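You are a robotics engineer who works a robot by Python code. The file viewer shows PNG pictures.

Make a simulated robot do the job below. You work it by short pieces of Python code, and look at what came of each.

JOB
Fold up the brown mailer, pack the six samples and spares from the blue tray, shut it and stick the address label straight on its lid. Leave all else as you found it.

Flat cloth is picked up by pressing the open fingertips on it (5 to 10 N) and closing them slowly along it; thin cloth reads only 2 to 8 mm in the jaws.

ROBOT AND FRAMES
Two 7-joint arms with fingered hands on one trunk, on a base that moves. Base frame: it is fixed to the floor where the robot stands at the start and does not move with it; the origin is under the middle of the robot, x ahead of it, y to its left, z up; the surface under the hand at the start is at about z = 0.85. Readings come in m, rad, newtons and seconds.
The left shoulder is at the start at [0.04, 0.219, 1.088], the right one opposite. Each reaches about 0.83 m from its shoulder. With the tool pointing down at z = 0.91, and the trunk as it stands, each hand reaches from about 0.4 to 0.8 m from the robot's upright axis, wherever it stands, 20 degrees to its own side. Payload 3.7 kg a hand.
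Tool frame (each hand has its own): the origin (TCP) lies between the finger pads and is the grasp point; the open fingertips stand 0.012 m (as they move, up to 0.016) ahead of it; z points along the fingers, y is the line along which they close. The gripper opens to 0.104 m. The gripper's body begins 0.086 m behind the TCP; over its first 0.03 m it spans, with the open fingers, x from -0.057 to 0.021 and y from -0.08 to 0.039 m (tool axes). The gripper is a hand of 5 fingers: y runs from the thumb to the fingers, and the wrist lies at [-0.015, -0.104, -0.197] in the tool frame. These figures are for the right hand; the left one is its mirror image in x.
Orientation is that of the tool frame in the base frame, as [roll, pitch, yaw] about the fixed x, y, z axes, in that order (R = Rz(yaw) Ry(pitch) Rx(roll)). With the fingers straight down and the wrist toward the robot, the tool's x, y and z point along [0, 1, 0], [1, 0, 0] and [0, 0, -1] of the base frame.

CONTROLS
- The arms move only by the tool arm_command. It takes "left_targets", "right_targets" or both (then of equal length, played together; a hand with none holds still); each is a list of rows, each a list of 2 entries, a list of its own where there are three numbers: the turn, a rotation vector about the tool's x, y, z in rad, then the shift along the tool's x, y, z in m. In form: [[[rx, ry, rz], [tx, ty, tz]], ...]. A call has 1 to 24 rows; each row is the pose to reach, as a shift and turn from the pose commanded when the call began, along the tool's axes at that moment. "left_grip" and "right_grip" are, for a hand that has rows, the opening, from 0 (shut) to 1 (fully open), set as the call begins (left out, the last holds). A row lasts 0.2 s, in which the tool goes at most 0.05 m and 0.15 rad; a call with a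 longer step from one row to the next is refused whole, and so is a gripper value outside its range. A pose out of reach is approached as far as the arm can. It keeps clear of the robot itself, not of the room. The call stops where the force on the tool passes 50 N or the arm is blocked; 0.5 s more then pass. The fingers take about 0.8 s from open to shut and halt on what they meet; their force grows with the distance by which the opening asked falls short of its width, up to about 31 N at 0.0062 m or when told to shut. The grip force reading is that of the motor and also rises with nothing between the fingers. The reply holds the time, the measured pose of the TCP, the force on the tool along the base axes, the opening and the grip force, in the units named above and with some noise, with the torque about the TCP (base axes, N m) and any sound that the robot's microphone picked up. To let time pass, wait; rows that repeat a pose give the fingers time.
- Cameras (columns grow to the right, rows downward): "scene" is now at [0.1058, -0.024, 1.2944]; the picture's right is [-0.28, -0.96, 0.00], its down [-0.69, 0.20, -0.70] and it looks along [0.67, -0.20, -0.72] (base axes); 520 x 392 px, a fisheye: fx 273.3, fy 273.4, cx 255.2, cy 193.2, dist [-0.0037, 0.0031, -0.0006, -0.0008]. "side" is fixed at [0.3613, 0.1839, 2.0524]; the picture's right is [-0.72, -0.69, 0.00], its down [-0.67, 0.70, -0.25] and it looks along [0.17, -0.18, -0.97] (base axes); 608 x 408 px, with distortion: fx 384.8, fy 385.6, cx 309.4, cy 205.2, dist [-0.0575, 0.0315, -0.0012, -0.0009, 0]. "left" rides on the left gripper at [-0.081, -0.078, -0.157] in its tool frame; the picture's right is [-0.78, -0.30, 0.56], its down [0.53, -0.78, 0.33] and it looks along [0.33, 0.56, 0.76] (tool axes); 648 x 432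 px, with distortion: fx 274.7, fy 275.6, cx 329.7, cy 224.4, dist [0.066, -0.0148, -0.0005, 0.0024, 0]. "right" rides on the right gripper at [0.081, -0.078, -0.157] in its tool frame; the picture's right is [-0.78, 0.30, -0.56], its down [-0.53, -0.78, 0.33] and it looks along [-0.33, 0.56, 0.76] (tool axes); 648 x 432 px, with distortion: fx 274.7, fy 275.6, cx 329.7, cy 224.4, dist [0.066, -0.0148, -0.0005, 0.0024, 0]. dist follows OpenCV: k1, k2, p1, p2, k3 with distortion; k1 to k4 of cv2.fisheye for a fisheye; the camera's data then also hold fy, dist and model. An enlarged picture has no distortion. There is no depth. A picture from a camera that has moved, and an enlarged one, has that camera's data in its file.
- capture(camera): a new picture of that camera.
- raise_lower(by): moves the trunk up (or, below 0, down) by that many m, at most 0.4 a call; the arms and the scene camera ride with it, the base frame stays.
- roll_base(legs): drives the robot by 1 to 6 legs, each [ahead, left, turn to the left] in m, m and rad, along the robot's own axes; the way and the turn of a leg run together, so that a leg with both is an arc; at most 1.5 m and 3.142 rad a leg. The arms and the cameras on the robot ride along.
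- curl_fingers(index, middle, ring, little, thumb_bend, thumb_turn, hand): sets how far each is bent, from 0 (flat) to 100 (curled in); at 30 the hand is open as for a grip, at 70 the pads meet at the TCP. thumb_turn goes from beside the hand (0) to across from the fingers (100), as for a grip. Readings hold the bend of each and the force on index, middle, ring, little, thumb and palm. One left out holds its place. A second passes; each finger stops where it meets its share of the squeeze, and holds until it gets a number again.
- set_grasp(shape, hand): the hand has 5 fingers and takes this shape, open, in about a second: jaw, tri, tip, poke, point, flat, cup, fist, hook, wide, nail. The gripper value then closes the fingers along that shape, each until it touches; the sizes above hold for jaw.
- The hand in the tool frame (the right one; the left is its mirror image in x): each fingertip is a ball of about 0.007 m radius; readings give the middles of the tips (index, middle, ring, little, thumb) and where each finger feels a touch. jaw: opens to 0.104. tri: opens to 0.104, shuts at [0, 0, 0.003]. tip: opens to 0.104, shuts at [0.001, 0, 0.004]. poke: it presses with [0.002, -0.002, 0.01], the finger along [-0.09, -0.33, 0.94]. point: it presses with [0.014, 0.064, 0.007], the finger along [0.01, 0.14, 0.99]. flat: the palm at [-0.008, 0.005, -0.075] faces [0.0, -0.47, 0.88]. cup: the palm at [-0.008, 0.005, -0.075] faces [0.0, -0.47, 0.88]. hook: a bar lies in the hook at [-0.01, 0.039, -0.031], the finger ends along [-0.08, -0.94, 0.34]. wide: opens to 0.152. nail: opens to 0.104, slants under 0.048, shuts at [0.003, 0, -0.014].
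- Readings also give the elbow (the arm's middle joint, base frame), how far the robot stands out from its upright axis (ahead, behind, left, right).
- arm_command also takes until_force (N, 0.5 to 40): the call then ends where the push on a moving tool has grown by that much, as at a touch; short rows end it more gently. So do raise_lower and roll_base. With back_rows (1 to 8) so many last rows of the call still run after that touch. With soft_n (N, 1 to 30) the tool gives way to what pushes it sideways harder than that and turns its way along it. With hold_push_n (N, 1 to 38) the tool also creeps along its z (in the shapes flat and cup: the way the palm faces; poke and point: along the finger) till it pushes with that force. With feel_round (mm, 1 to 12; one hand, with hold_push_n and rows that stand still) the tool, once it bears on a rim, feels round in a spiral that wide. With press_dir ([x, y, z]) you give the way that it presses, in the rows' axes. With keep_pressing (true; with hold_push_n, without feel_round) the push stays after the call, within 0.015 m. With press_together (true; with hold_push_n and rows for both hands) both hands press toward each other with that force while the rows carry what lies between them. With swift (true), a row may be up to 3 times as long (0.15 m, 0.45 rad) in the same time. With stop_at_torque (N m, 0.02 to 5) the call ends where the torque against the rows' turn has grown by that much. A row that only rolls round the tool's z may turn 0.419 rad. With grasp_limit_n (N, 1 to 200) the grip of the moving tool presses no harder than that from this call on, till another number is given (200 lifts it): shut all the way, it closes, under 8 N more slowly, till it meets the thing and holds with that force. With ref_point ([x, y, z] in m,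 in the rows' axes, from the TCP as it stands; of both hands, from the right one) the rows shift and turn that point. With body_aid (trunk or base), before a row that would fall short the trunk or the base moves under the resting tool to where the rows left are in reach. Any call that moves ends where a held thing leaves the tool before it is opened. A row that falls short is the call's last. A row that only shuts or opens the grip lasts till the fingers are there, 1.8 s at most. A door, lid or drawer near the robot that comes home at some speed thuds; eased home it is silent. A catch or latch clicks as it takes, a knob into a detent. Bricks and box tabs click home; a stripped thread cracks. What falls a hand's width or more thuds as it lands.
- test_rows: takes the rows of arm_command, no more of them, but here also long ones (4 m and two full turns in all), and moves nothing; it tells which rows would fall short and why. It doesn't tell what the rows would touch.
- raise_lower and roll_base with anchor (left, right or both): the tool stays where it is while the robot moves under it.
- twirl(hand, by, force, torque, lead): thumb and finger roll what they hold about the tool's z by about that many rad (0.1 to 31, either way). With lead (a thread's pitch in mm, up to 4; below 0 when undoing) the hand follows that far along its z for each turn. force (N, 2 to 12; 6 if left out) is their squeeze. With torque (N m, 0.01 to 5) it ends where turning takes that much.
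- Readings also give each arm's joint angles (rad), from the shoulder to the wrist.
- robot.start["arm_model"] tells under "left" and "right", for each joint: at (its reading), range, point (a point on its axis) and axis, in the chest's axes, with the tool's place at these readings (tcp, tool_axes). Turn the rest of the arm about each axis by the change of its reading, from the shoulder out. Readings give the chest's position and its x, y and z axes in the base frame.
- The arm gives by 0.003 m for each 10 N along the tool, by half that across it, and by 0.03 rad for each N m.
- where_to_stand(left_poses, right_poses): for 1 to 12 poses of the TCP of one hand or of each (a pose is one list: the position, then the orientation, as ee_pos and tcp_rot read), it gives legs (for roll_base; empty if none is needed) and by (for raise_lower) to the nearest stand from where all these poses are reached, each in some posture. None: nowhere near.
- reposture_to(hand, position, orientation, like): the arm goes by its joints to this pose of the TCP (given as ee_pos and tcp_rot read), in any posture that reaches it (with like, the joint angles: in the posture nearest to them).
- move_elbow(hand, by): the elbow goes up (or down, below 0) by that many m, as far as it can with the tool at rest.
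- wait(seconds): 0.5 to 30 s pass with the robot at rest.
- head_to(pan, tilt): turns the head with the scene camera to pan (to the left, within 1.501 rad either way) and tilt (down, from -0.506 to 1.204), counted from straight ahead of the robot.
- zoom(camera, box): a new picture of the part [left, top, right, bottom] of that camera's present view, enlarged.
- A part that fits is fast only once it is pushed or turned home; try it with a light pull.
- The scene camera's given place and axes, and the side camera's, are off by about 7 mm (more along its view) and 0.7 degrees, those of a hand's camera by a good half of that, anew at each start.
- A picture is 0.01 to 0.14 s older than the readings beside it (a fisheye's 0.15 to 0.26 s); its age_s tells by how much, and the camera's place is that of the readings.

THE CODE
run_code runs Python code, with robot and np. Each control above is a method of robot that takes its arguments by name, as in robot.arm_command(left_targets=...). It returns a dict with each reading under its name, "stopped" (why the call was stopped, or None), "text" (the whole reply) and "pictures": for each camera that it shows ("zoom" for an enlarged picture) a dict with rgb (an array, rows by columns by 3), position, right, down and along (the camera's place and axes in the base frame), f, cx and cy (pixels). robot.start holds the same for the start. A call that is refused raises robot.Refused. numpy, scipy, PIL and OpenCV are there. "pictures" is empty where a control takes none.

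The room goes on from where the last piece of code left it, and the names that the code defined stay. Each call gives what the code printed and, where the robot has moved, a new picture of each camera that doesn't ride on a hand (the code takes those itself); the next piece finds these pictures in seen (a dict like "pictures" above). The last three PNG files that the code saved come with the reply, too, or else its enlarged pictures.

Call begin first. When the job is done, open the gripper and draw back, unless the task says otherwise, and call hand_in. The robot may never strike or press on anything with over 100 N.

Request:
begin()

```text
The code runs in /workdir/runs/start0.
t: 0.0
left_ee_pos: [0.5277, 0.2518, 1.1381]
left_tcp_rot: [-3.141, 0.001, 1.572]
left_ft_force: [-0.1, -0.6, 0.4]
left_wrist_torque: [-0.04, -0.01, 0.0]
left_finger_gap: 0.1036
left_gripper_force: 0.0
left_shape: jaw
left_bend: [30.0, 30.0, 30.0, 30.0, 30.0, 97.0]
left_finger forces: [0.0, 0.0, 0.0, 0.0, 0.0, 0.1]
left_fingertips: [[-0.0065, 0.0594, 0.0027], [0.0106, 0.0586, 0.0039], [0.0276, 0.06, -0.0005], [0.043, 0.0569, -0.0195], [0.0002, -0.0593, 0.0013]]
left_joint angles: [1.587, 0.661, -0.684, 1.585, 1.044, -1.986, 0.588]
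left_elbow: [0.295, 0.4051, 1.1078]
right_ee_pos: [0.4549, -0.1872, 1.0504]
right_tcp_rot: [-3.139, -0.001, 1.57]
right_ft_force: [-0.4, 0.1, -0.5]
right_wrist_torque: [0.02, 0.01, 0.01]
right_finger_gap: 0.1035
right_gripper_force: 0.1
right_shape: jaw
right_bend: [30.0, 30.0, 30.0, 30.0, 30.0, 97.0]
right_finger forces: [0.1, 0.1, 0.1, 0.1, 0.0, 0.0]
right_fingertips: [[0.0052, 0.0579, 0.0029], [-0.0107, 0.0591, 0.0035], [-0.0284, 0.059, 0.0003], [-0.0431, 0.0566, -0.0186], [0.0001, -0.059, 0.003]]
right_joint angles: [1.503, 0.792, -0.887, 2.065, -1.95, 1.897, -2.103]
right_elbow: [0.2728, -0.4374, 1.0843]
trunk travel left (down, up): [-0.325, 0.146]
robot x, y, heading: [-0.0004, -0.0025, 0.004]
stands out: [0.604, 0.386, 0.483, 0.509]
chest position: [0.0024, -0.0002, 1.0881]
chest axes: [[1.0, 0.0, -0.0021], [0.0, 1.0, -0.0001], [0.0021, 0.0001, 1.0]]
head pan, tilt: [-0.283, 0.794]
at 0 s; pictures: scene, side
```

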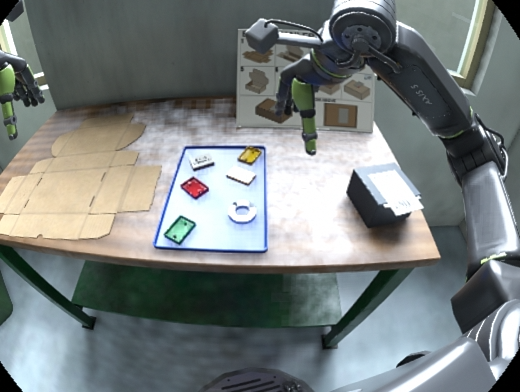

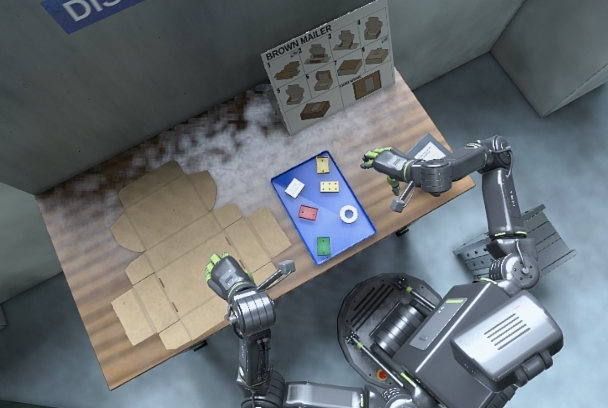

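```python
from PIL import Image
import cv2
def save(img,name): Image.fromarray(np.asarray(img).astype(np.uint8)).save(name)
r=robot.zoom(camera="side",box=[250,0,410,140]); print(r['text']); save(r['pictures']['zoom']['rgb'],'a.png')
r=robot.zoom(camera="side",box=[90,145,310,365]); save(r['pictures']['zoom']['rgb'],'b.png')
r=robot.zoom(camera="scene",box=[225,20,385,140]); save(r['pictures']['zoom']['rgb'],'c.png')
print(robot.start.keys())
print(robot.start['arm_model'])
```

```text
2.87 times; it has an f, cx and cy of its own
dict_keys(['stopped', 'text', 't', 'left_ee_pos', 'left_tcp_rot', 'left_ft_force', 'left_wrist_torque', 'left_finger_gap', 'left_gripper_force', 'left_shape', 'left_bend', 'left_finger forces', 'left_fingertips', 'left_joint angles', 'left_elbow', 'right_ee_pos', 'right_tcp_rot', 'right_ft_force', 'right_wrist_torque', 'right_finger_gap', 'right_gripper_force', 'right_shape', 'right_bend', 'right_finger forces', 'right_fingertips', 'right_joint angles', 'right_elbow', 'trunk travel left (down, up)', 'robot x, y, heading', 'stands out', 'chest position', 'chest axes', 'head pan, tilt', 'pictures', 'arm_model'])
{'left': {'at': [1.58703, 0.66113, -0.68434, 1.58458, 1.04423, -1.98618, 0.58783], 'range': [[-1.15192, 2.96706], [-0.40143, 2.56563], [-2.56563, 2.56563], [0.03491, 2.51327], [-2.86234, 2.86234], [-2.00713, 2.00713], [-3.00197, 3.00197]], 'point': [[0.0378, 0.1506, 0.0007], [0.0378, 0.2191, 0.0007], [0.1129, 0.2775, 0.0021], [0.2956, 0.4038, 0.0209], [0.3455, 0.3684, 0.0946], [0.4177, 0.2674, 0.2502], [0.451, 0.2674, 0.2064]], 'axis': [[0.0, -1.0, -0.0001], [-0.0183, -0.0001, 0.9998], [-0.7892, -0.614, -0.0145], [0.4872, -0.6116, -0.6234], [-0.3629, 0.5075, -0.7815], [-0.4418, -0.8321, -0.3352], [-0.6042, -0.0001, 0.7968]], 'slides': [False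, False, False, False, False, False, False], 'tcp': [0.5228, 0.2524, 0.0533], 'tool_axes': [[-0.0001, 1.0, 0.0001], [1.0, 0.0001, 0.003], [0.003, 0.0001, -1.0]]}, 'right': {'at': [1.50308, 0.79273, -0.8861, 2.06403, -1.94936, 1.89665, -2.1033], 'range': [[-1.15192, 2.96706], [-0.40143, 2.56563], [-2.56563, 2.56563], [0.03491, 2.51327], [-2.86234, 2.86234], [-2.00713, 2.00713], [-3.00197, 3.00197]], 'point': [[0.0378, -0.1507, 0.0007], [0.0378, -0.2192, 0.0007], [0.1044, -0.287, -0.0037], [0.2718, -0.4343, -0.0021], [0.3075, -0.3652, 0.0539], [0.3453, -0.2027, 0.1625], [0.3785, -0.2027, 0.1187]], 'axis': [[0.0, -1.0, -0.0001], [-0.0656, 0.0001, -0.9978], [0.7004, -0.7123, -0.0461], [-0.3986, -0.4439, 0.8025], [0.1898, 0.8162, 0.5458], [-0.6864, 0.5078, -0.5206], [0.6043, 0.0, -0.7968]], 'slides': [False, False, False, False, False, False, False], 'tcp': [0.4504, -0.1877, -0.0344], 'tool_axes': [[0.0001, 1.0, 0.0001], [1.0, -0.0001, 0.0031], [0.0031, 0.0001, -1.0]]}}
at 0 s; pictures: a.png, b.png, c.png
```

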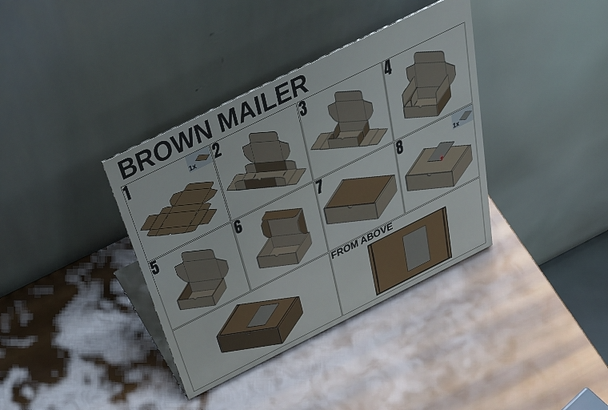

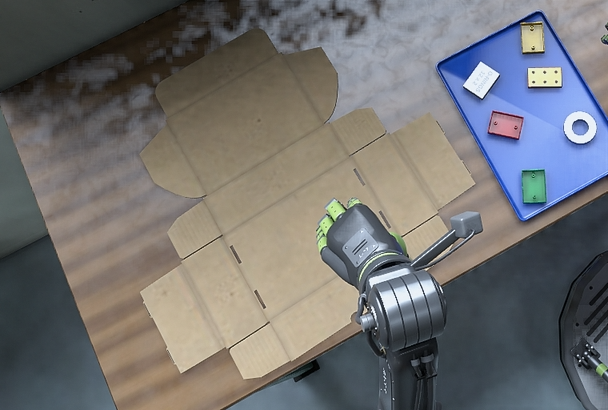

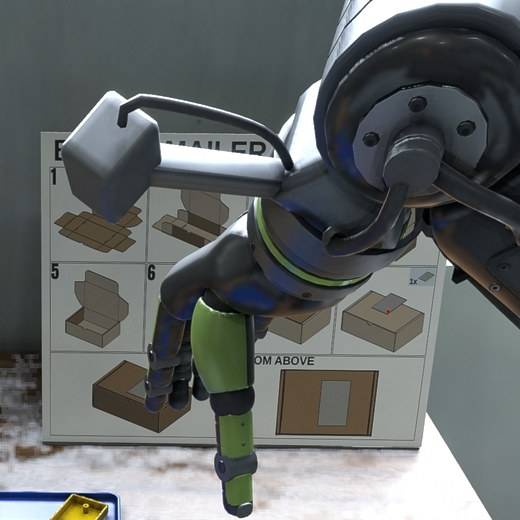

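```python
r=robot.capture(camera="right"); print(r['text']); p=r['pictures']['right']; save(p['rgb'],'a.png'); print({k:v for k,v in p.items() if k!='rgb'})
r=robot.capture(camera="left"); p=r['pictures']['left']; save(p['rgb'],'b.png'); print({k:v for k,v in p.items() if k!='rgb'})
r=robot.zoom(camera="side",box=[265,15,345,95]); save(r['pictures']['zoom']['rgb'],'c.png'); p=r['pictures']['zoom'];print({k:v for k,v in p.items() if k!='rgb'})
for c in ['scene','side']:
    p=robot.start['pictures'][c];print({k:v for k,v in p.items() if k!='rgb'})
```

```text
taken
{'position': array([ 0.375 , -0.1052,  1.2074]), 'right': array([ 0.2972, -0.7765,  0.5556]), 'down': array([-0.7775, -0.5345, -0.3312]), 'along': array([ 0.5542, -0.3336, -0.7626]), 'f': 274.7, 'cx': 329.7, 'cy': 224.4, 'fy': 275.6, 'dist': array([ 0.066 , -0.0148, -0.0005,  0.0024,  0.    ]), 'model': 'radial', 'age_s': 0.076}
{'position': array([0.4477, 0.171 , 1.2954]), 'right': array([-0.2959, -0.7762, -0.5567]), 'down': array([-0.7765,  0.5348, -0.3329]), 'along': array([ 0.5561,  0.3339, -0.761 ]), 'f': 274.7, 'cx': 329.7, 'cy': 224.4, 'fy': 275.6, 'dist': array([ 0.066 , -0.0148, -0.0005,  0.0024,  0.    ]), 'model': 'radial', 'age_s': 0.083}
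{'position': array([0.3613, 0.1839, 2.0524]), 'right': array([-0.7215, -0.6924,  0.    ]), 'down': array([-0.6705,  0.6987, -0.2493]), 'along': array([ 0.1726, -0.1799, -0.9684]), 'f': 1931.2, 'cx': 325.7, 'cy': 963.3, 'age_s': 0.095}
{'position': array([ 0.1058, -0.024 ,  1.2944]), 'right': array([-2.788e-01, -9.604e-01,  6.000e-04]), 'down': array([-0.6869,  0.199 , -0.699 ]), 'along': array([ 0.6711, -0.1953, -0.7151]), 'f': 273.3, 'cx': 255.2, 'cy': 193.2, 'fy': 273.4, 'dist': array([-0.0037,  0.0031, -0.0006, -0.0008]), 'model': 'fisheye', 'age_s': 0.216}
{'position': array([0.3613, 0.1839, 2.0524]), 'right': array([-0.7215, -0.6924,  0.    ]), 'down': array([-0.6705,  0.6987, -0.2493]), 'along': array([ 0.1726, -0.1799, -0.9684]), 'f': 384.8, 'cx': 309.4, 'cy': 205.2, 'fy': 385.6, 'dist': array([-0.0575,  0.0315, -0.0012, -0.0009,  0.    ]), 'model': 'radial', 'age_s': 0.095}
at 0 s; pictures: a.png, b.png, c.png
```

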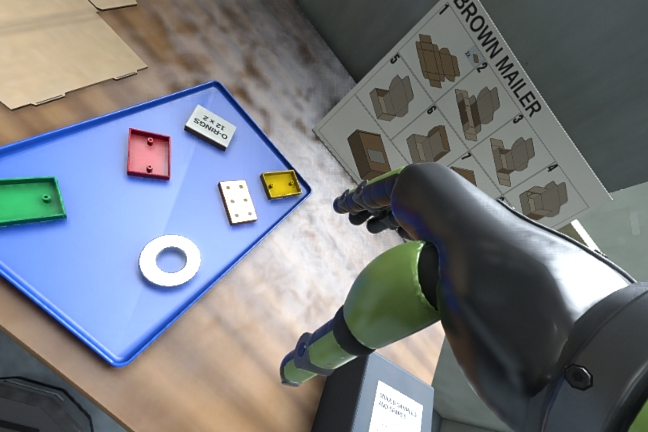

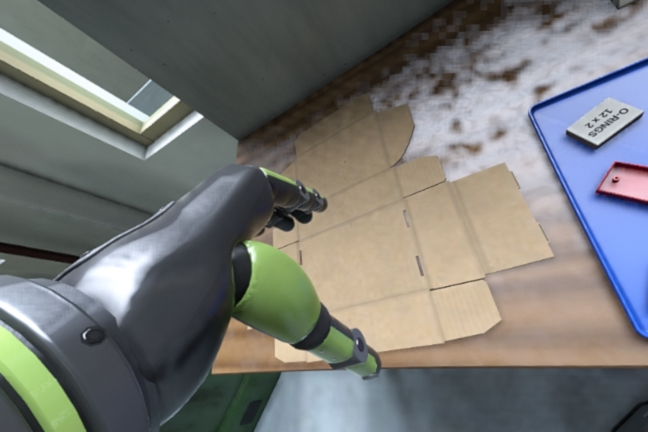

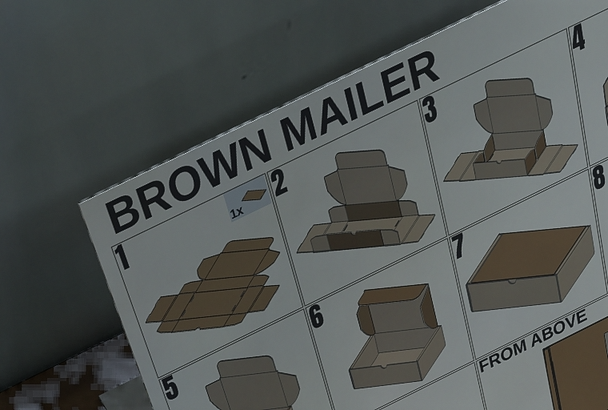

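```python
lib = r'''
import numpy as np, cv2, time
from PIL import Image
from scipy.spatial.transform import Rotation as Rot
np.set_printoptions(precision=4,suppress=True,linewidth=160)
def save(img,name): Image.fromarray(np.asarray(img).astype(np.uint8)).save(name)
A=lambda *a: np.array(a[0] if len(a)==1 else a,float)
def unit(v): v=np.asarray(v,float); return v/np.linalg.norm(v)
def camR(p): return np.array([p['right'],p['down'],p['along']],float).T
def camK(p): return np.array([[p['f'],0,p['cx']],[0,p.get('fy',p['f']),p['cy']],[0,0,1.]])
def proj(p,P):
    P=np.asarray(P,float); sh=P.shape[:-1]
    X=(P.reshape(-1,3)-p['position'])@camR(p)
    z=np.maximum(X[:,2],1e-4); x=X[:,0]/z; y=X[:,1]/z
    m=p.get('model')
    if m=='fisheye':
        k=p['dist']; rr=np.hypot(X[:,0],X[:,1]); th=np.arctan2(rr,X[:,2])
        td=th*(1+k[0]*th**2+k[1]*th**4+k[2]*th**6+k[3]*th**8)
        x=X[:,0]/np.maximum(rr,1e-9)*td; y=X[:,1]/np.maximum(rr,1e-9)*td
    elif m=='radial':
        k=p['dist']; r2=x*x+y*y; r2c=np.minimum(r2,3.0); f=1+k[0]*r2c+k[1]*r2c*r2c+k[4]*r2c**3
        x,y=x*f+2*k[2]*x*y+k[3]*(r2+2*x*x), y*f+k[2]*(r2+2*y*y)+2*k[3]*x*y
    return np.stack([x*p['f']+p['cx'],y*p.get('fy',p['f'])+p['cy']],-1).reshape(sh+(2,))
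def ray(p,uv):
    uv=np.asarray(uv,float).reshape(-1,1,2); m=p.get('model')
    if m=='fisheye': n=cv2.fisheye.undistortPoints(uv,camK(p),np.array(p['dist'],float))
    elif m=='radial': n=cv2.undistortPointsIter(uv,camK(p),np.array(p['dist'],float),None,None,(3,50,1e-9))
    else: n=(uv-[p['cx'],p['cy']])/p['f']
    n=n.reshape(-1,2); d=np.c_[n,np.ones(len(n))]@camR(p).T
    return d/np.linalg.norm(d,axis=1,keepdims=True)
def hit(p,uv,z):
    d=ray(p,uv); o=np.asarray(p['position']); t=(z-o[2])/d[:,2]
    P=o+d*t[:,None]
    return P[0] if np.asarray(uv).ndim==1 else P
def hitp(p,uv,p0,n):
    d=ray(p,uv); o=np.asarray(p['position']); t=((A(p0)-o)@A(n))/(d@A(n))
    P=o+d*t[:,None]
    return P[0] if np.asarray(uv).ndim==1 else P
def tri(obs):
    M=np.zeros((3,3)); b=np.zeros(3); L=[]
    for p,uv in obs:
        d=ray(p,uv)[0]; o=A(p['position']); Q=np.eye(3)-np.outer(d,d); M+=Q; b+=Q@o; L.append((Q,o))
    X=np.linalg.solve(M,b)
    return X,[round(float(np.linalg.norm(Q@(X-o))),4) for Q,o in L]
def ortho(p,x0,x1,y0,y1,z,res=0.001,grid=0.05):
    # top view: up = +x, left = +y
    xs=np.arange(x1,x0,-res); ys=np.arange(y1,y0,-res)
    X,Y=np.meshgrid(xs,ys,indexing='ij')
    uv=proj(p,np.stack([X,Y,np.full_like(X,z)],-1)).astype(np.float32)
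    im=cv2.remap(np.ascontiguousarray(p['rgb']),uv[...,0],uv[...,1],cv2.INTER_CUBIC)
    if grid:
        ov=im.copy()
        for x in np.arange(np.ceil(x0/grid)*grid,x1,grid):
            r=int(round((x1-x)/res)); cv2.line(ov,(0,r),(im.shape[1],r),(0,255,255),1)
        for y in np.arange(np.ceil(y0/grid)*grid,y1,grid):
            c=int(round((y1-y)/res)); cv2.line(ov,(c,0),(c,im.shape[0]),(0,255,255),1)
        im=cv2.addWeighted(ov,0.3,im,0.7,0)
        for x in np.arange(np.ceil(x0/grid)*grid,x1,grid):
            r=int(round((x1-x)/res)); cv2.putText(im,'%.2f'%x,(2,r-2),0,0.38,(255,255,0),1)
        for y in np.arange(np.ceil(y0/grid)*grid,y1,grid):
            c=int(round((y1-y)/res)); cv2.putText(im,'%.2f'%y,(c+2,10),0,0.38,(255,255,0),1)
    return im
def cap(c): return robot.capture(camera=c)['pictures'][c]
def zoom(c,box): return robot.zoom(camera=c,box=[int(b) for b in box])['pictures']['zoom']
SIZE={'scene':(520,392),'side':(608,408),'left':(648,432),'right':(648,432)}
def zoomat(c,P,half,p=None):
    p=p or cap(c); u,v=proj(p,A(P)); W,H=SIZE[c]; hw=half; hh=half*H/W
    u=np.clip(u,hw,W-hw); v=np.clip(v,hh,H-hh)
    return zoom(c,[u-hw,v-hh,u+hw,v+hh])
ST={}
def upd(r):
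    for k,v in r.items():
        if k!='pictures': ST[k]=v
    return r
def pos(h): return A(ST[h+'_ee_pos'])
def rot(h): return Rot.from_euler('xyz',ST[h+'_tcp_rot']).as_matrix()
def eul(R): return [float(a) for a in Rot.from_matrix(R).as_euler('xyz')]
def Rx(d): return Rot.from_euler('x',d,degrees=True).as_matrix()
def Ry(d): return Rot.from_euler('y',d,degrees=True).as_matrix()
def Rz(d): return Rot.from_euler('z',d,degrees=True).as_matrix()
def Rax(ax,d): return Rot.from_rotvec(unit(ax)*np.radians(d)).as_matrix()
R0=np.array([[0,1,0],[1,0,0],[0,0,-1.]]).T
def tips(h): return pos(h)+A(ST[h+'_fingertips'])@rot(h).T
'''
open('/workdir/lib1.py','w').write(lib); exec(lib)
upd(robot.start)
z=zoom('right',[380,0,620,230]); save(z['rgb'],'a.png')
ps=cap('side'); save(ortho(ps,0.2,0.95,-0.55,0.8,0.85,0.0015),'b.png')
```

```text
at 0 s; pictures: a.png, b.png
```

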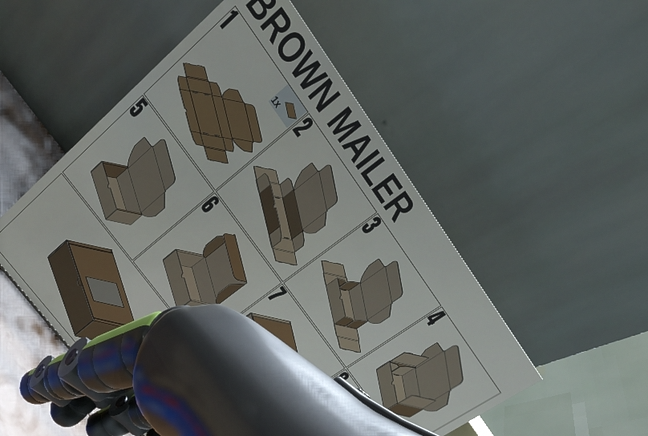

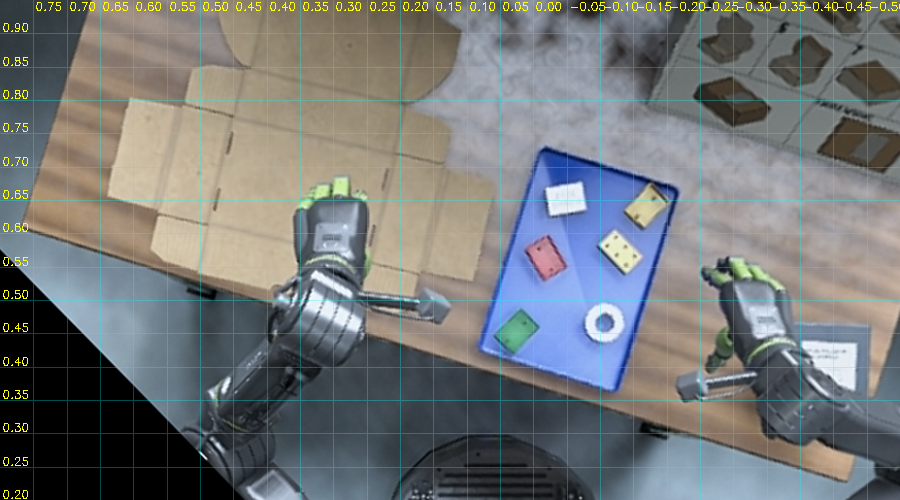

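```python
lib2 = r'''
CMD={}
def sync(h=None):
    for k in ([h] if h else ['left','right']): CMD[k]=(pos(k),rot(k))
def rel(h,P,R):
    P0,Ra=CMD[h]
    return [[float(a) for a in Rot.from_matrix(Ra.T@R).as_rotvec()],[float(a) for a in Ra.T@(A(P)-P0)]]
def interp(a,b,n):
    rv=Rot.from_matrix(a[1].T@b[1]).as_rotvec()
    return [(a[0]+(b[0]-a[0])*k/n, a[1]@Rot.from_rotvec(rv*k/n).as_matrix()) for k in range(1,n+1)]
def nsteps(a,b,step,rstep):
    return max(1,int(np.ceil(max(np.linalg.norm(b[0]-a[0])/step,Rot.from_matrix(a[1].T@b[1]).magnitude()/rstep)-1e-6)))
def brief(h):
    return '%s p=%s f=%s gap=%.4f gf=%.1f ff=%s'%(h[0].upper(),np.round(pos(h),4),np.round(A(ST[h+'_ft_force']),1),ST[h+'_finger_gap'],ST[h+'_gripper_force'],ST[h+'_finger forces'])
KEYS=('t:','left_','right_','trunk travel','robot x','stands out','chest ','head pan')
def extra(r): return ' | '.join(l for l in r['text'].split('\n') if l.strip() and not l.startswith(KEYS))
def play(paths,quiet=False,**kw):
    hs=list(paths); n=max(len(paths[h]) for h in hs)
    for h in hs: paths[h]=list(paths[h])+[paths[h][-1]]*(n-len(paths[h]))
    r=None; nch=int(np.ceil(n/24)); sz=int(np.ceil(n/nch))
    for i in range(0,n,sz):
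        a={h+'_targets':[rel(h,*q) for q in paths[h][i:i+sz]] for h in hs}
        r=upd(robot.arm_command(**a,**kw))
        for h in hs: CMD[h]=paths[h][min(i+sz,n)-1]
        ex=extra(r)
        if ex: print('  >',ex)
        bad=False
        for h in hs:
            e=np.linalg.norm(pos(h)-CMD[h][0]); er=Rot.from_matrix(rot(h).T@CMD[h][1]).magnitude()
            if r['stopped'] or 'hold_push_n' in kw or 'soft_n' in kw: sync(h)
            elif e>0.012 or er>0.08: print('  ! off',h,round(e,4),round(er,3)); sync(h); bad=True
        if r['stopped']: print('  stopped:',r['stopped']); break
        if bad: break
    if not quiet:
        for h in hs: print(brief(h))
    return r
def mkpath(h,wps,step=0.04,rstep=0.13):
    cur=CMD[h]; out=[]
    for w in wps:
        b=(A(w[0]) if w[0] is not None else cur[0], w[1] if w[1] is not None else cur[1])
        out+=interp(cur,b,nsteps(cur,b,step,rstep)); cur=b
    return out
def go(h,P=None,R=None,step=0.04,rstep=0.13,grip=None,**kw):
    if grip is not None: kw[h+'_grip']=float(grip)
    return play({h:mkpath(h,[(P,R)],step,rstep)},**kw)
def gos(h,wps,step=0.04,rstep=0.13,grip=None,**kw):
    if grip is not None: kw[h+'_grip']=float(grip)
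    return play({h:mkpath(h,wps,step,rstep)},**kw)
def go2(L,Rr,step=0.04,rstep=0.13,**kw):
    t={}
    for h,w in (('left',L),('right',Rr)):
        c=CMD[h]; t[h]=(A(w[0]) if w[0] is not None else c[0], w[1] if w[1] is not None else c[1])
    n=max(nsteps(CMD[h],t[h],step,rstep) for h in t)
    return play({h:interp(CMD[h],t[h],n) for h in t},**kw)
def by(h,d,**kw): return go(h,CMD[h][0]+A(d),None,**kw)
def grip(h,g,**kw): return play({h:[CMD[h]]},**{h+'_grip':float(g)},**kw)
def test(h,wps):
    r=robot.test_rows(**{h+'_targets':[rel(h,A(P),R) for P,R in wps]}); return r['text']
def call(name,**kw):
    r=upd(getattr(robot,name)(**kw)); ex=extra(r)
    if ex: print('  >',ex)
    if r.get('stopped'): print('  stopped:',r['stopped'])
    return r
'''
open('/workdir/lib2.py','w').write(lib2); exec(lib2)
sync()
print(test('right',[(A(0.35,-0.42,1.15),R0)]))
print(test('left',[(A(0.33,0.40,1.15),R0)]))
```

```text
every row is in reach
right fingertips at the last pose, as now bent (base frame): [[0.407, -0.414, 1.148], [0.408, -0.431, 1.147], [0.408, -0.448, 1.151], [0.405, -0.463, 1.17], [0.29, -0.42, 1.149]]
every row is in reach
left fingertips at the last pose, as now bent (base frame): [[0.387, 0.395, 1.148], [0.388, 0.412, 1.147], [0.389, 0.429, 1.151], [0.386, 0.444, 1.17], [0.27, 0.401, 1.149]]
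at 0 s; pictures: scene, side
```

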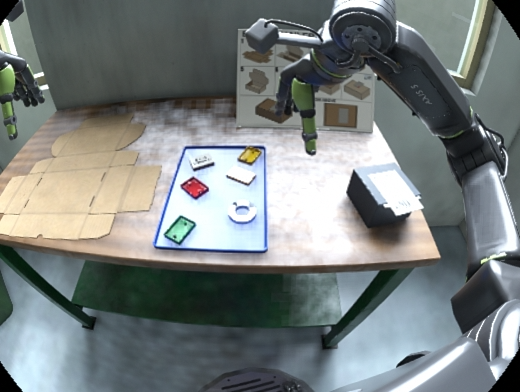

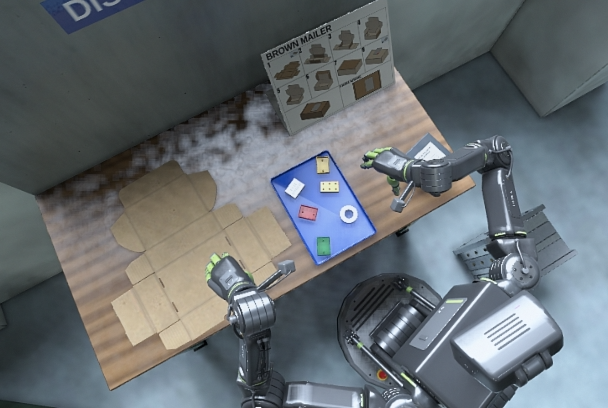

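```python
r=go2((A(0.33,0.42,1.13),R0),(A(0.28,-0.46,1.10),Rz(-25)@R0))
print(r['text'])
z=zoom('scene',[230,25,380,138]); save(z['rgb'],'a.png')
z=zoom('scene',[233,45,310,103]); save(z['rgb'],'b.png')
z=zoom('scene',[300,48,377,106]); save(z['rgb'],'c.png')
```

```text
> left joints allow a turn about the tool's z of: [1.222, -0.349] | right joints allow a turn about the tool's z of: [5.76, -0.524]
L p=[0.3278 0.4192 1.1304] f=[-0.1 -0.4 -0.6] gap=0.1036 gf=0.1 ff=[0.1, 0.1, 0.0, 0.0, 0.0, 0.0]
R p=[ 0.2776 -0.4605  1.1015] f=[-0.4  0.6 -0.1] gap=0.1036 gf=0.1 ff=[0.0, 0.1, 0.0, 0.1, 0.1, 0.1]
t: 2.5
left_ee_pos: [0.3278, 0.4192, 1.1304]
left_tcp_rot: [3.14, 0.001, 1.572]
left_ft_force: [-0.1, -0.4, -0.6]
left_wrist_torque: [0.01, 0.02, 0.01]
left_finger_gap: 0.1036
left_gripper_force: 0.1
left_shape: jaw
left_bend: [30.0, 30.0, 30.0, 30.0, 30.0, 97.0]
left_finger forces: [0.1, 0.1, 0.0, 0.0, 0.0, 0.0]
left_fingertips: [[-0.0065, 0.0594, 0.0027], [0.0106, 0.0586, 0.0039], [0.0276, 0.06, -0.0005], [0.043, 0.0569, -0.0195], [0.0002, -0.0593, 0.0013]]
left_joint angles: [1.648, 1.536, -0.709, 1.965, 1.669, -1.848, 0.435]
left_elbow: [0.0616, 0.5353, 1.105]
right_ee_pos: [0.2776, -0.4605, 1.1015]
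right_tcp_rot: [3.137, -0.007, 1.136]
right_ft_force: [-0.4, 0.6, -0.1]
right_wrist_torque: [0.0, 0.01, 0.01]
right_finger_gap: 0.1036
right_gripper_force: 0.1
right_shape: jaw
right_bend: [30.0, 30.0, 30.0, 30.0, 30.0, 97.0]
right_finger forces: [0.0, 0.1, 0.0, 0.1, 0.1, 0.1]
right_fingertips: [[0.0052, 0.0579, 0.0029], [-0.0107, 0.0591, 0.0035], [-0.0284, 0.059, 0.0003], [-0.0431, 0.0566, -0.0186], [0.0001, -0.059, 0.003]]
right_joint angles: [1.503, 1.812, -0.653, 2.14, -1.541, 1.803, -2.41]
right_elbow: [-0.0209, -0.5315, 1.1065]
left joints allow a turn about the tool's z of: [1.222, -0.349]
right joints allow a turn about the tool's z of: [5.76, -0.524]
trunk travel left (down, up): [-0.325, 0.146]
robot x, y, heading: [-0.0004, -0.0025, 0.004]
stands out: [0.404, 0.388, 0.599, 0.599]
chest position: [0.0001, 0.0006, 1.0858]
chest axes: [[1.0, 0.0, 0.0001], [0.0, 1.0, 0.0001], [-0.0001, -0.0001, 1.0]]
head pan, tilt: [-0.283, 0.794]
at 2 s; pictures: scene, side, a.png, b.png, c.png
```

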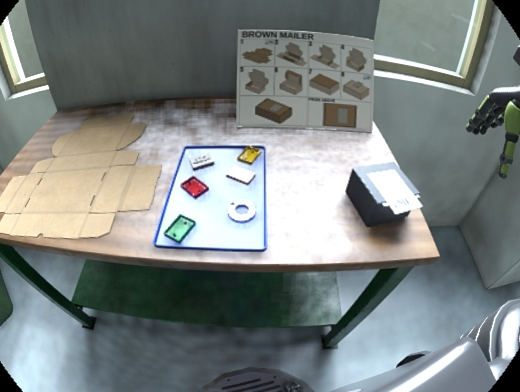

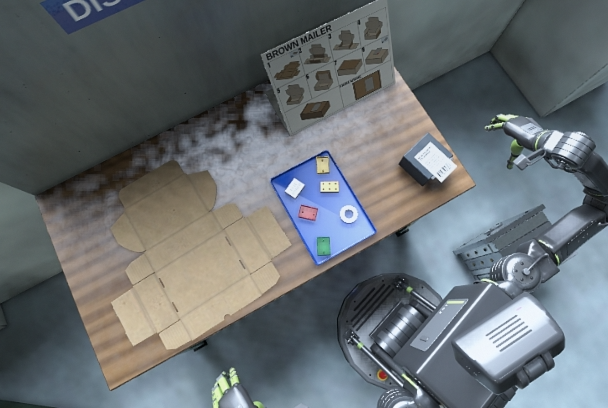

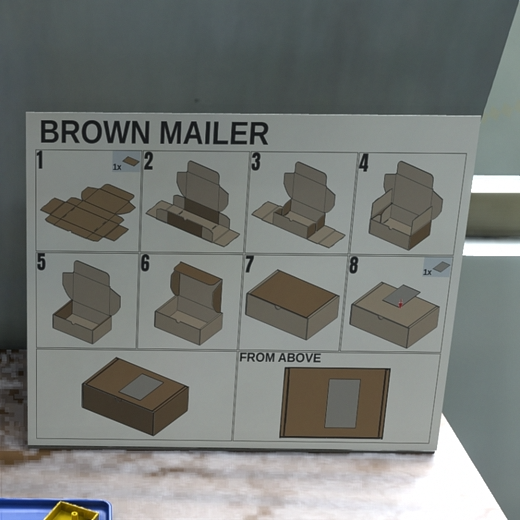

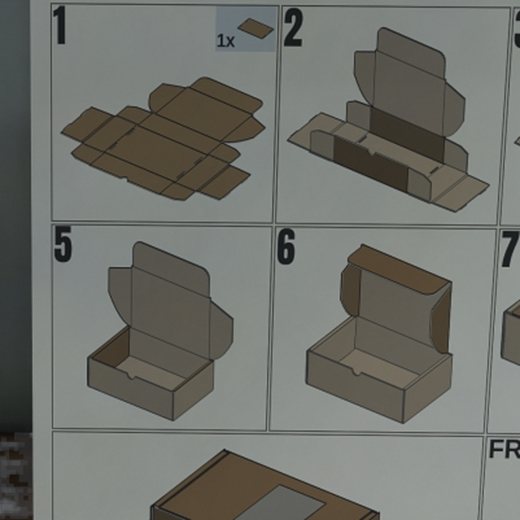

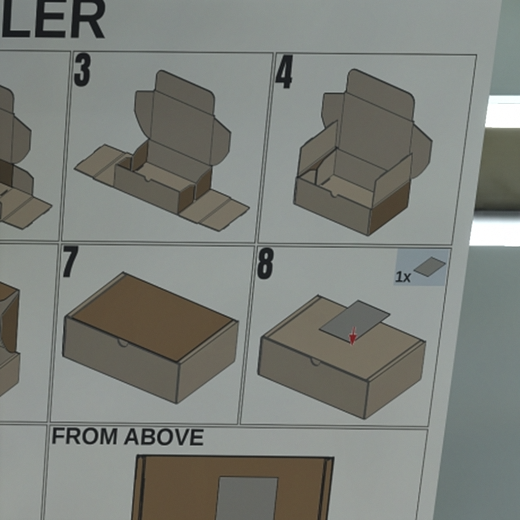

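```python
z=zoom('side',[90,145,310,365]); zb=z; save(ortho(z,0.45,1.05,0.0,0.72,0.85,0.0007),'a.png')
z=zoom('scene',[335,150,440,230]); save(z['rgb'],'b.png'); zl1=z
z=zoom('scene',[240,90,375,135]); save(z['rgb'],'c.png')
```

```text
at 2 s; pictures: a.png, b.png, c.png
```

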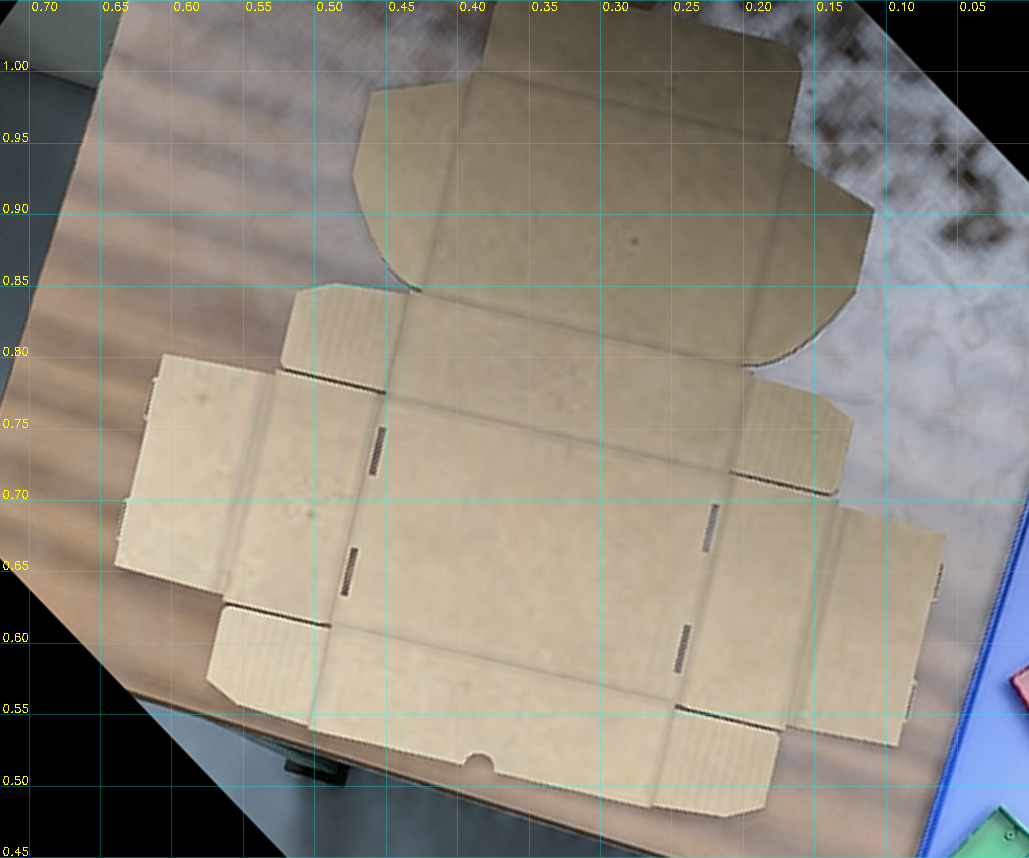

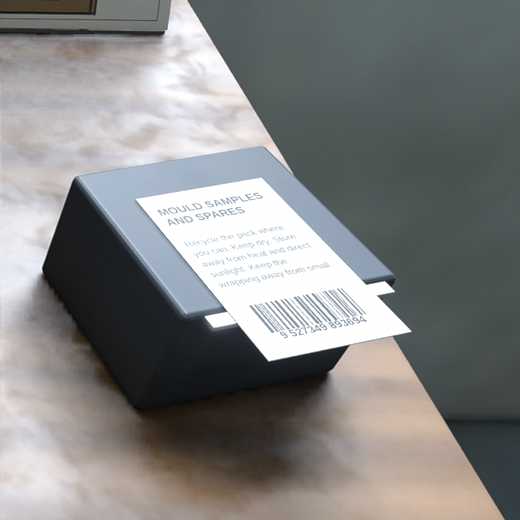

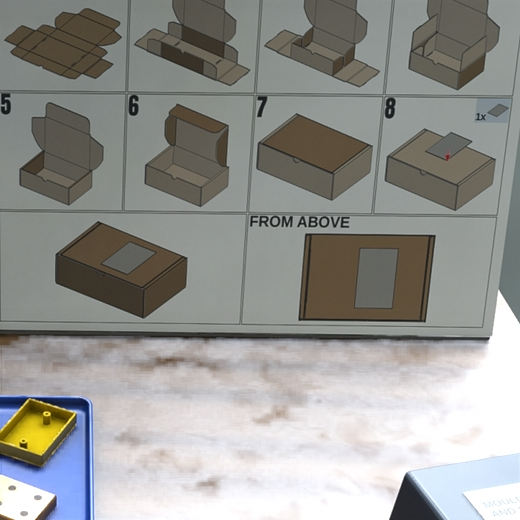

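```python
P_start={'scene':cap('scene'),'side':cap('side')}
z=zoom('scene',[305,95,372,133]); save(z['rgb'],'a.png'); z_above=z
r=call('head_to',pan=1.0,tilt=1.0); save(cap('scene')['rgb'],'b.png')
r=call('head_to',pan=0.45,tilt=0.75)
z=zoom('scene',[130,80,390,280]); save(z['rgb'],'c.png'); zs0=z
```

```text
at 6 s; pictures: scene, side, a.png, b.png, c.png
```

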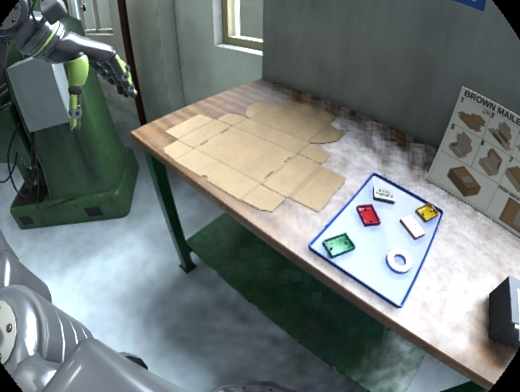

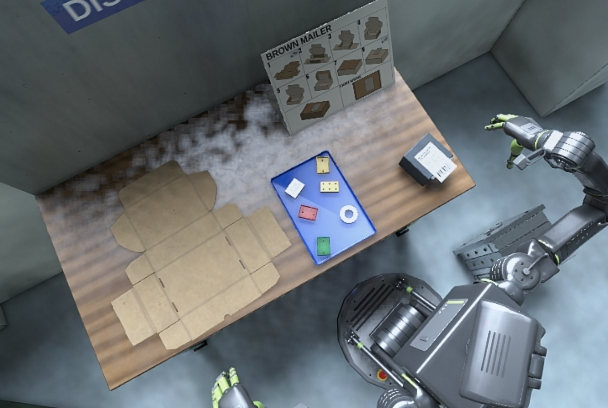

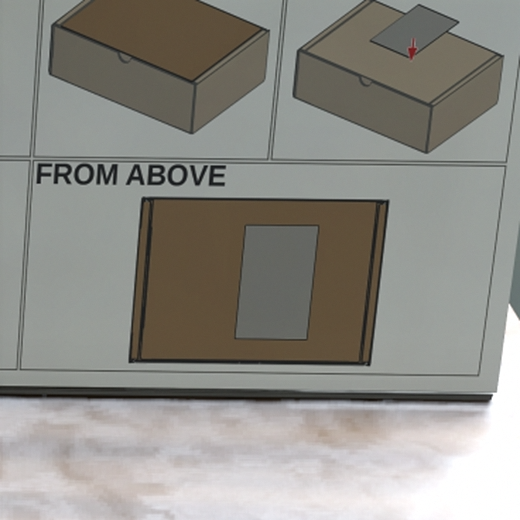

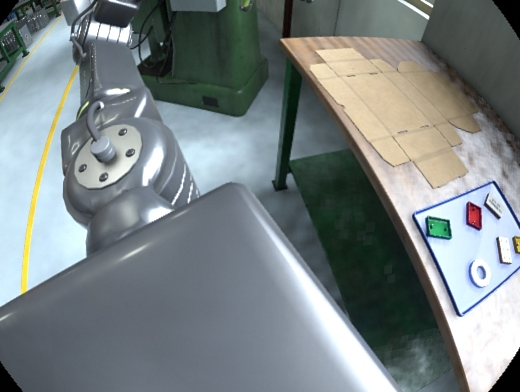

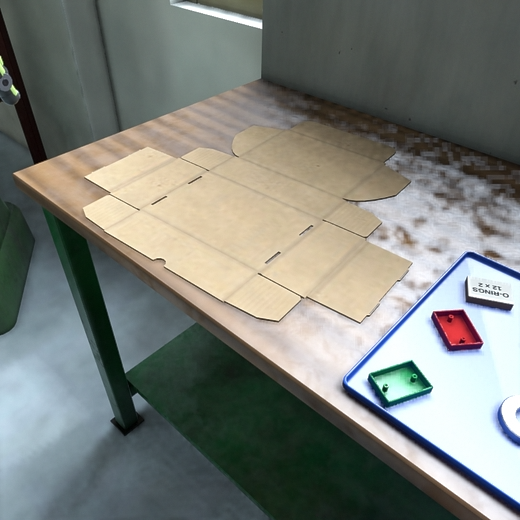

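```python
p=seen['scene']; ps=seen['side']
print('machine',hit(p,[[125,212],[15,227],[138,170]],0.0))
print('leg',hit(p,[188,270],0.0))
print('corner',tri([(p,[131,132]),(ps,[109,390])]))
print('tray',tri([(p,[309,249]),(ps,[317,265])]), tri([(p,[402,305]),(ps,[376,232])]))
print('table corners',hit(ps,[[109,390],[476,186],[36,196],[394,68]],0.85))
# label place on the board via homography
src=np.float32([[142,198],[389,200],[370,365],[129,362]]); dst=np.float32([[-0.5,0.5],[0.5,0.5],[0.5,-0.5],[-0.5,-0.5]])
Hm=cv2.getPerspectiveTransform(src,dst)
print(cv2.perspectiveTransform(np.float32([[[245,225],[319,225.5],[307.5,339.5],[235,338.5]]]),Hm))
z=zoom('side',[265,140,385,270]); save(z['rgb'],'a.png'); z_tray0=z
z=zoom('side',[385,115,480,200]); save(z['rgb'],'b.png'); z_lab0=z
```

```text
machine [[0.7801 1.3817 0.    ]
 [0.132  2.2326 0.    ]
 [1.182  1.6385 0.    ]]
leg [0.6263 0.7088 0.    ]
corner (array([0.6087, 0.7625, 0.8646]), [0.0004, 0.0004])
tray (array([0.4262, 0.0805, 0.8542]), [0.0023, 0.0023]) (array([ 0.3613, -0.121 ,  0.8721]), [0.0039, 0.0039])
table corners [[ 0.612   0.7694  0.85  ]
 [ 0.2233 -0.4677  0.85  ]
 [ 1.2499  0.5653  0.85  ]
 [ 0.7074 -0.6153  0.85  ]]
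[[[-0.0714  0.3442]
  [ 0.229   0.3451]
  [ 0.2311 -0.347 ]
  [-0.0683 -0.3461]]]
at 6 s; pictures: a.png, b.png
```

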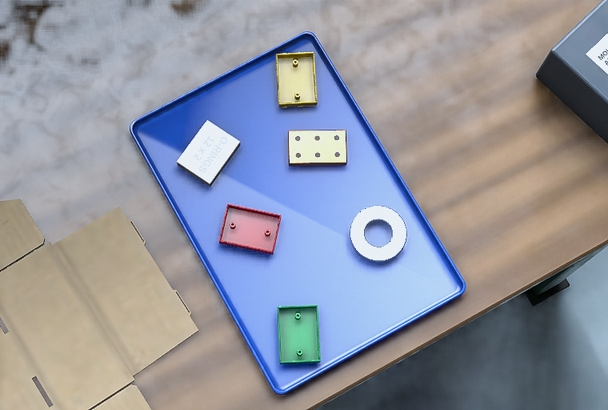

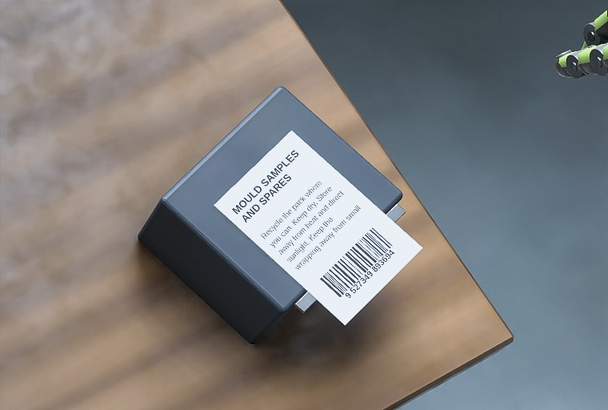

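```python
TH=-17.45
RT=Rz(TH)
def T2W(u,v,z=0.0): return RT@A(u,v,z)
def W2T(P): return A(P)@RT
r=call('raise_lower',by=0.10)
r=call('roll_base',legs=[[0,0,np.radians(TH)-0.004],[0,0.50,0]])
sync()
print(ST['robot x, y, heading'],ST['chest position'],W2T(ST['chest position']),ST['stands out'])
r=call('head_to',pan=0.0,tilt=0.8)
print(W2T(pos('left')),W2T(pos('right')))
```

```text
[0.1468, 0.4668, -0.303] [0.1463, 0.4681, 1.1895] [-0.0008  0.4904  1.1895] [0.404, 0.326, 0.598, 0.601]
[0.3277 0.9118 1.2303] [0.278  0.0305 1.2012]
at 13 s; pictures: scene, side
```

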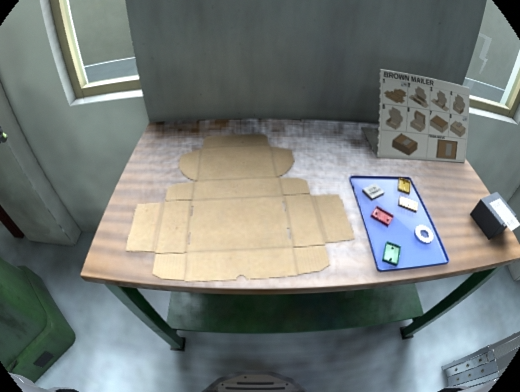

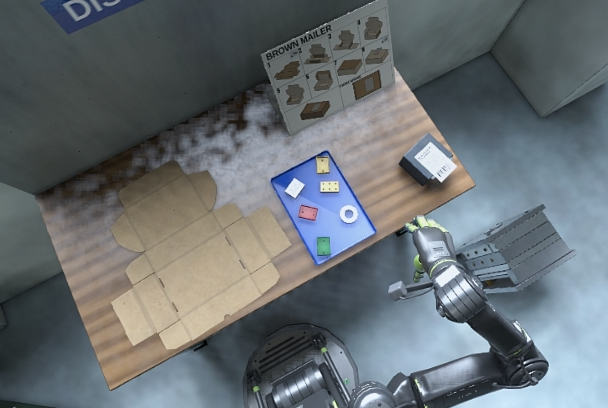

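```python
lib3 = r'''
TH=-17.45; RT=Rz(TH)
def T2W(P): return RT@A(P)
def W2T(P): return A(P)@RT
def cvt(p):
    q=dict(p)
    if q.get('T'): return q
    for k in ('position','right','down','along'): q[k]=W2T(p[k])
    q['T']=True
    return q
def pos(h): return W2T(ST[h+'_ee_pos'])
def rot(h): return RT.T@Rot.from_euler('xyz',ST[h+'_tcp_rot']).as_matrix()
def frc(h): return W2T(ST[h+'_ft_force'])
CAL={}
def fixcam(c,p):
    if c in CAL:
        dR,dp=CAL[c]   # in camera axes
        Rc=camR(p); p['position']=p['position']+Rc@dp; Rn=Rc@Rot.from_rotvec(dR).as_matrix()
        p['right'],p['down'],p['along']=Rn[:,0],Rn[:,1],Rn[:,2]
    return p
def cap(c,raw=False):
    p=cvt(robot.capture(camera=c)['pictures'][c]); return p if raw else fixcam(c,p)
def zoom(c,box,raw=False):
    p=cvt(robot.zoom(camera=c,box=[int(b) for b in box])['pictures']['zoom']); return p if raw else fixcam(c,p)
def brief(h):
    return '%s p=%s f=%s gap=%.4f gf=%.1f ff=%s'%(h[0].upper(),np.round(pos(h),4),np.round(frc(h),1),ST[h+'_finger_gap'],ST[h+'_gripper_force'],ST[h+'_finger forces'])
KEYS=('t:','left_','right_','trunk travel','robot x','stands out','chest ','head pan','left joints allow','right joints allow')
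def repost(h,P,R,like=None):
    kw={} if like is None else {'like':[float(a) for a in like]}
    r=call('reposture_to',hand=h,position=[float(a) for a in T2W(P)],orientation=eul(RT@R),**kw)
    if np.linalg.norm(pos(h)-A(P))<0.008 and not r['stopped']: CMD[h]=(A(P),R)
    else: sync(h)
    print(brief(h),ST[h+'_joint angles']); return r
'''
open('/workdir/lib3.py','w').write(lib3); exec(lib3); sync()
zs=zoom('scene',[115,115,370,305]); save(ortho(zs,0.33,1.0,0.18,0.88,0.85,0.0007),'a.png')
zd=zoom('side',[90,145,310,365]); save(ortho(zd,0.33,1.0,0.18,0.88,0.85,0.0007),'b.png')
```

```text
at 13 s; pictures: a.png, b.png
```

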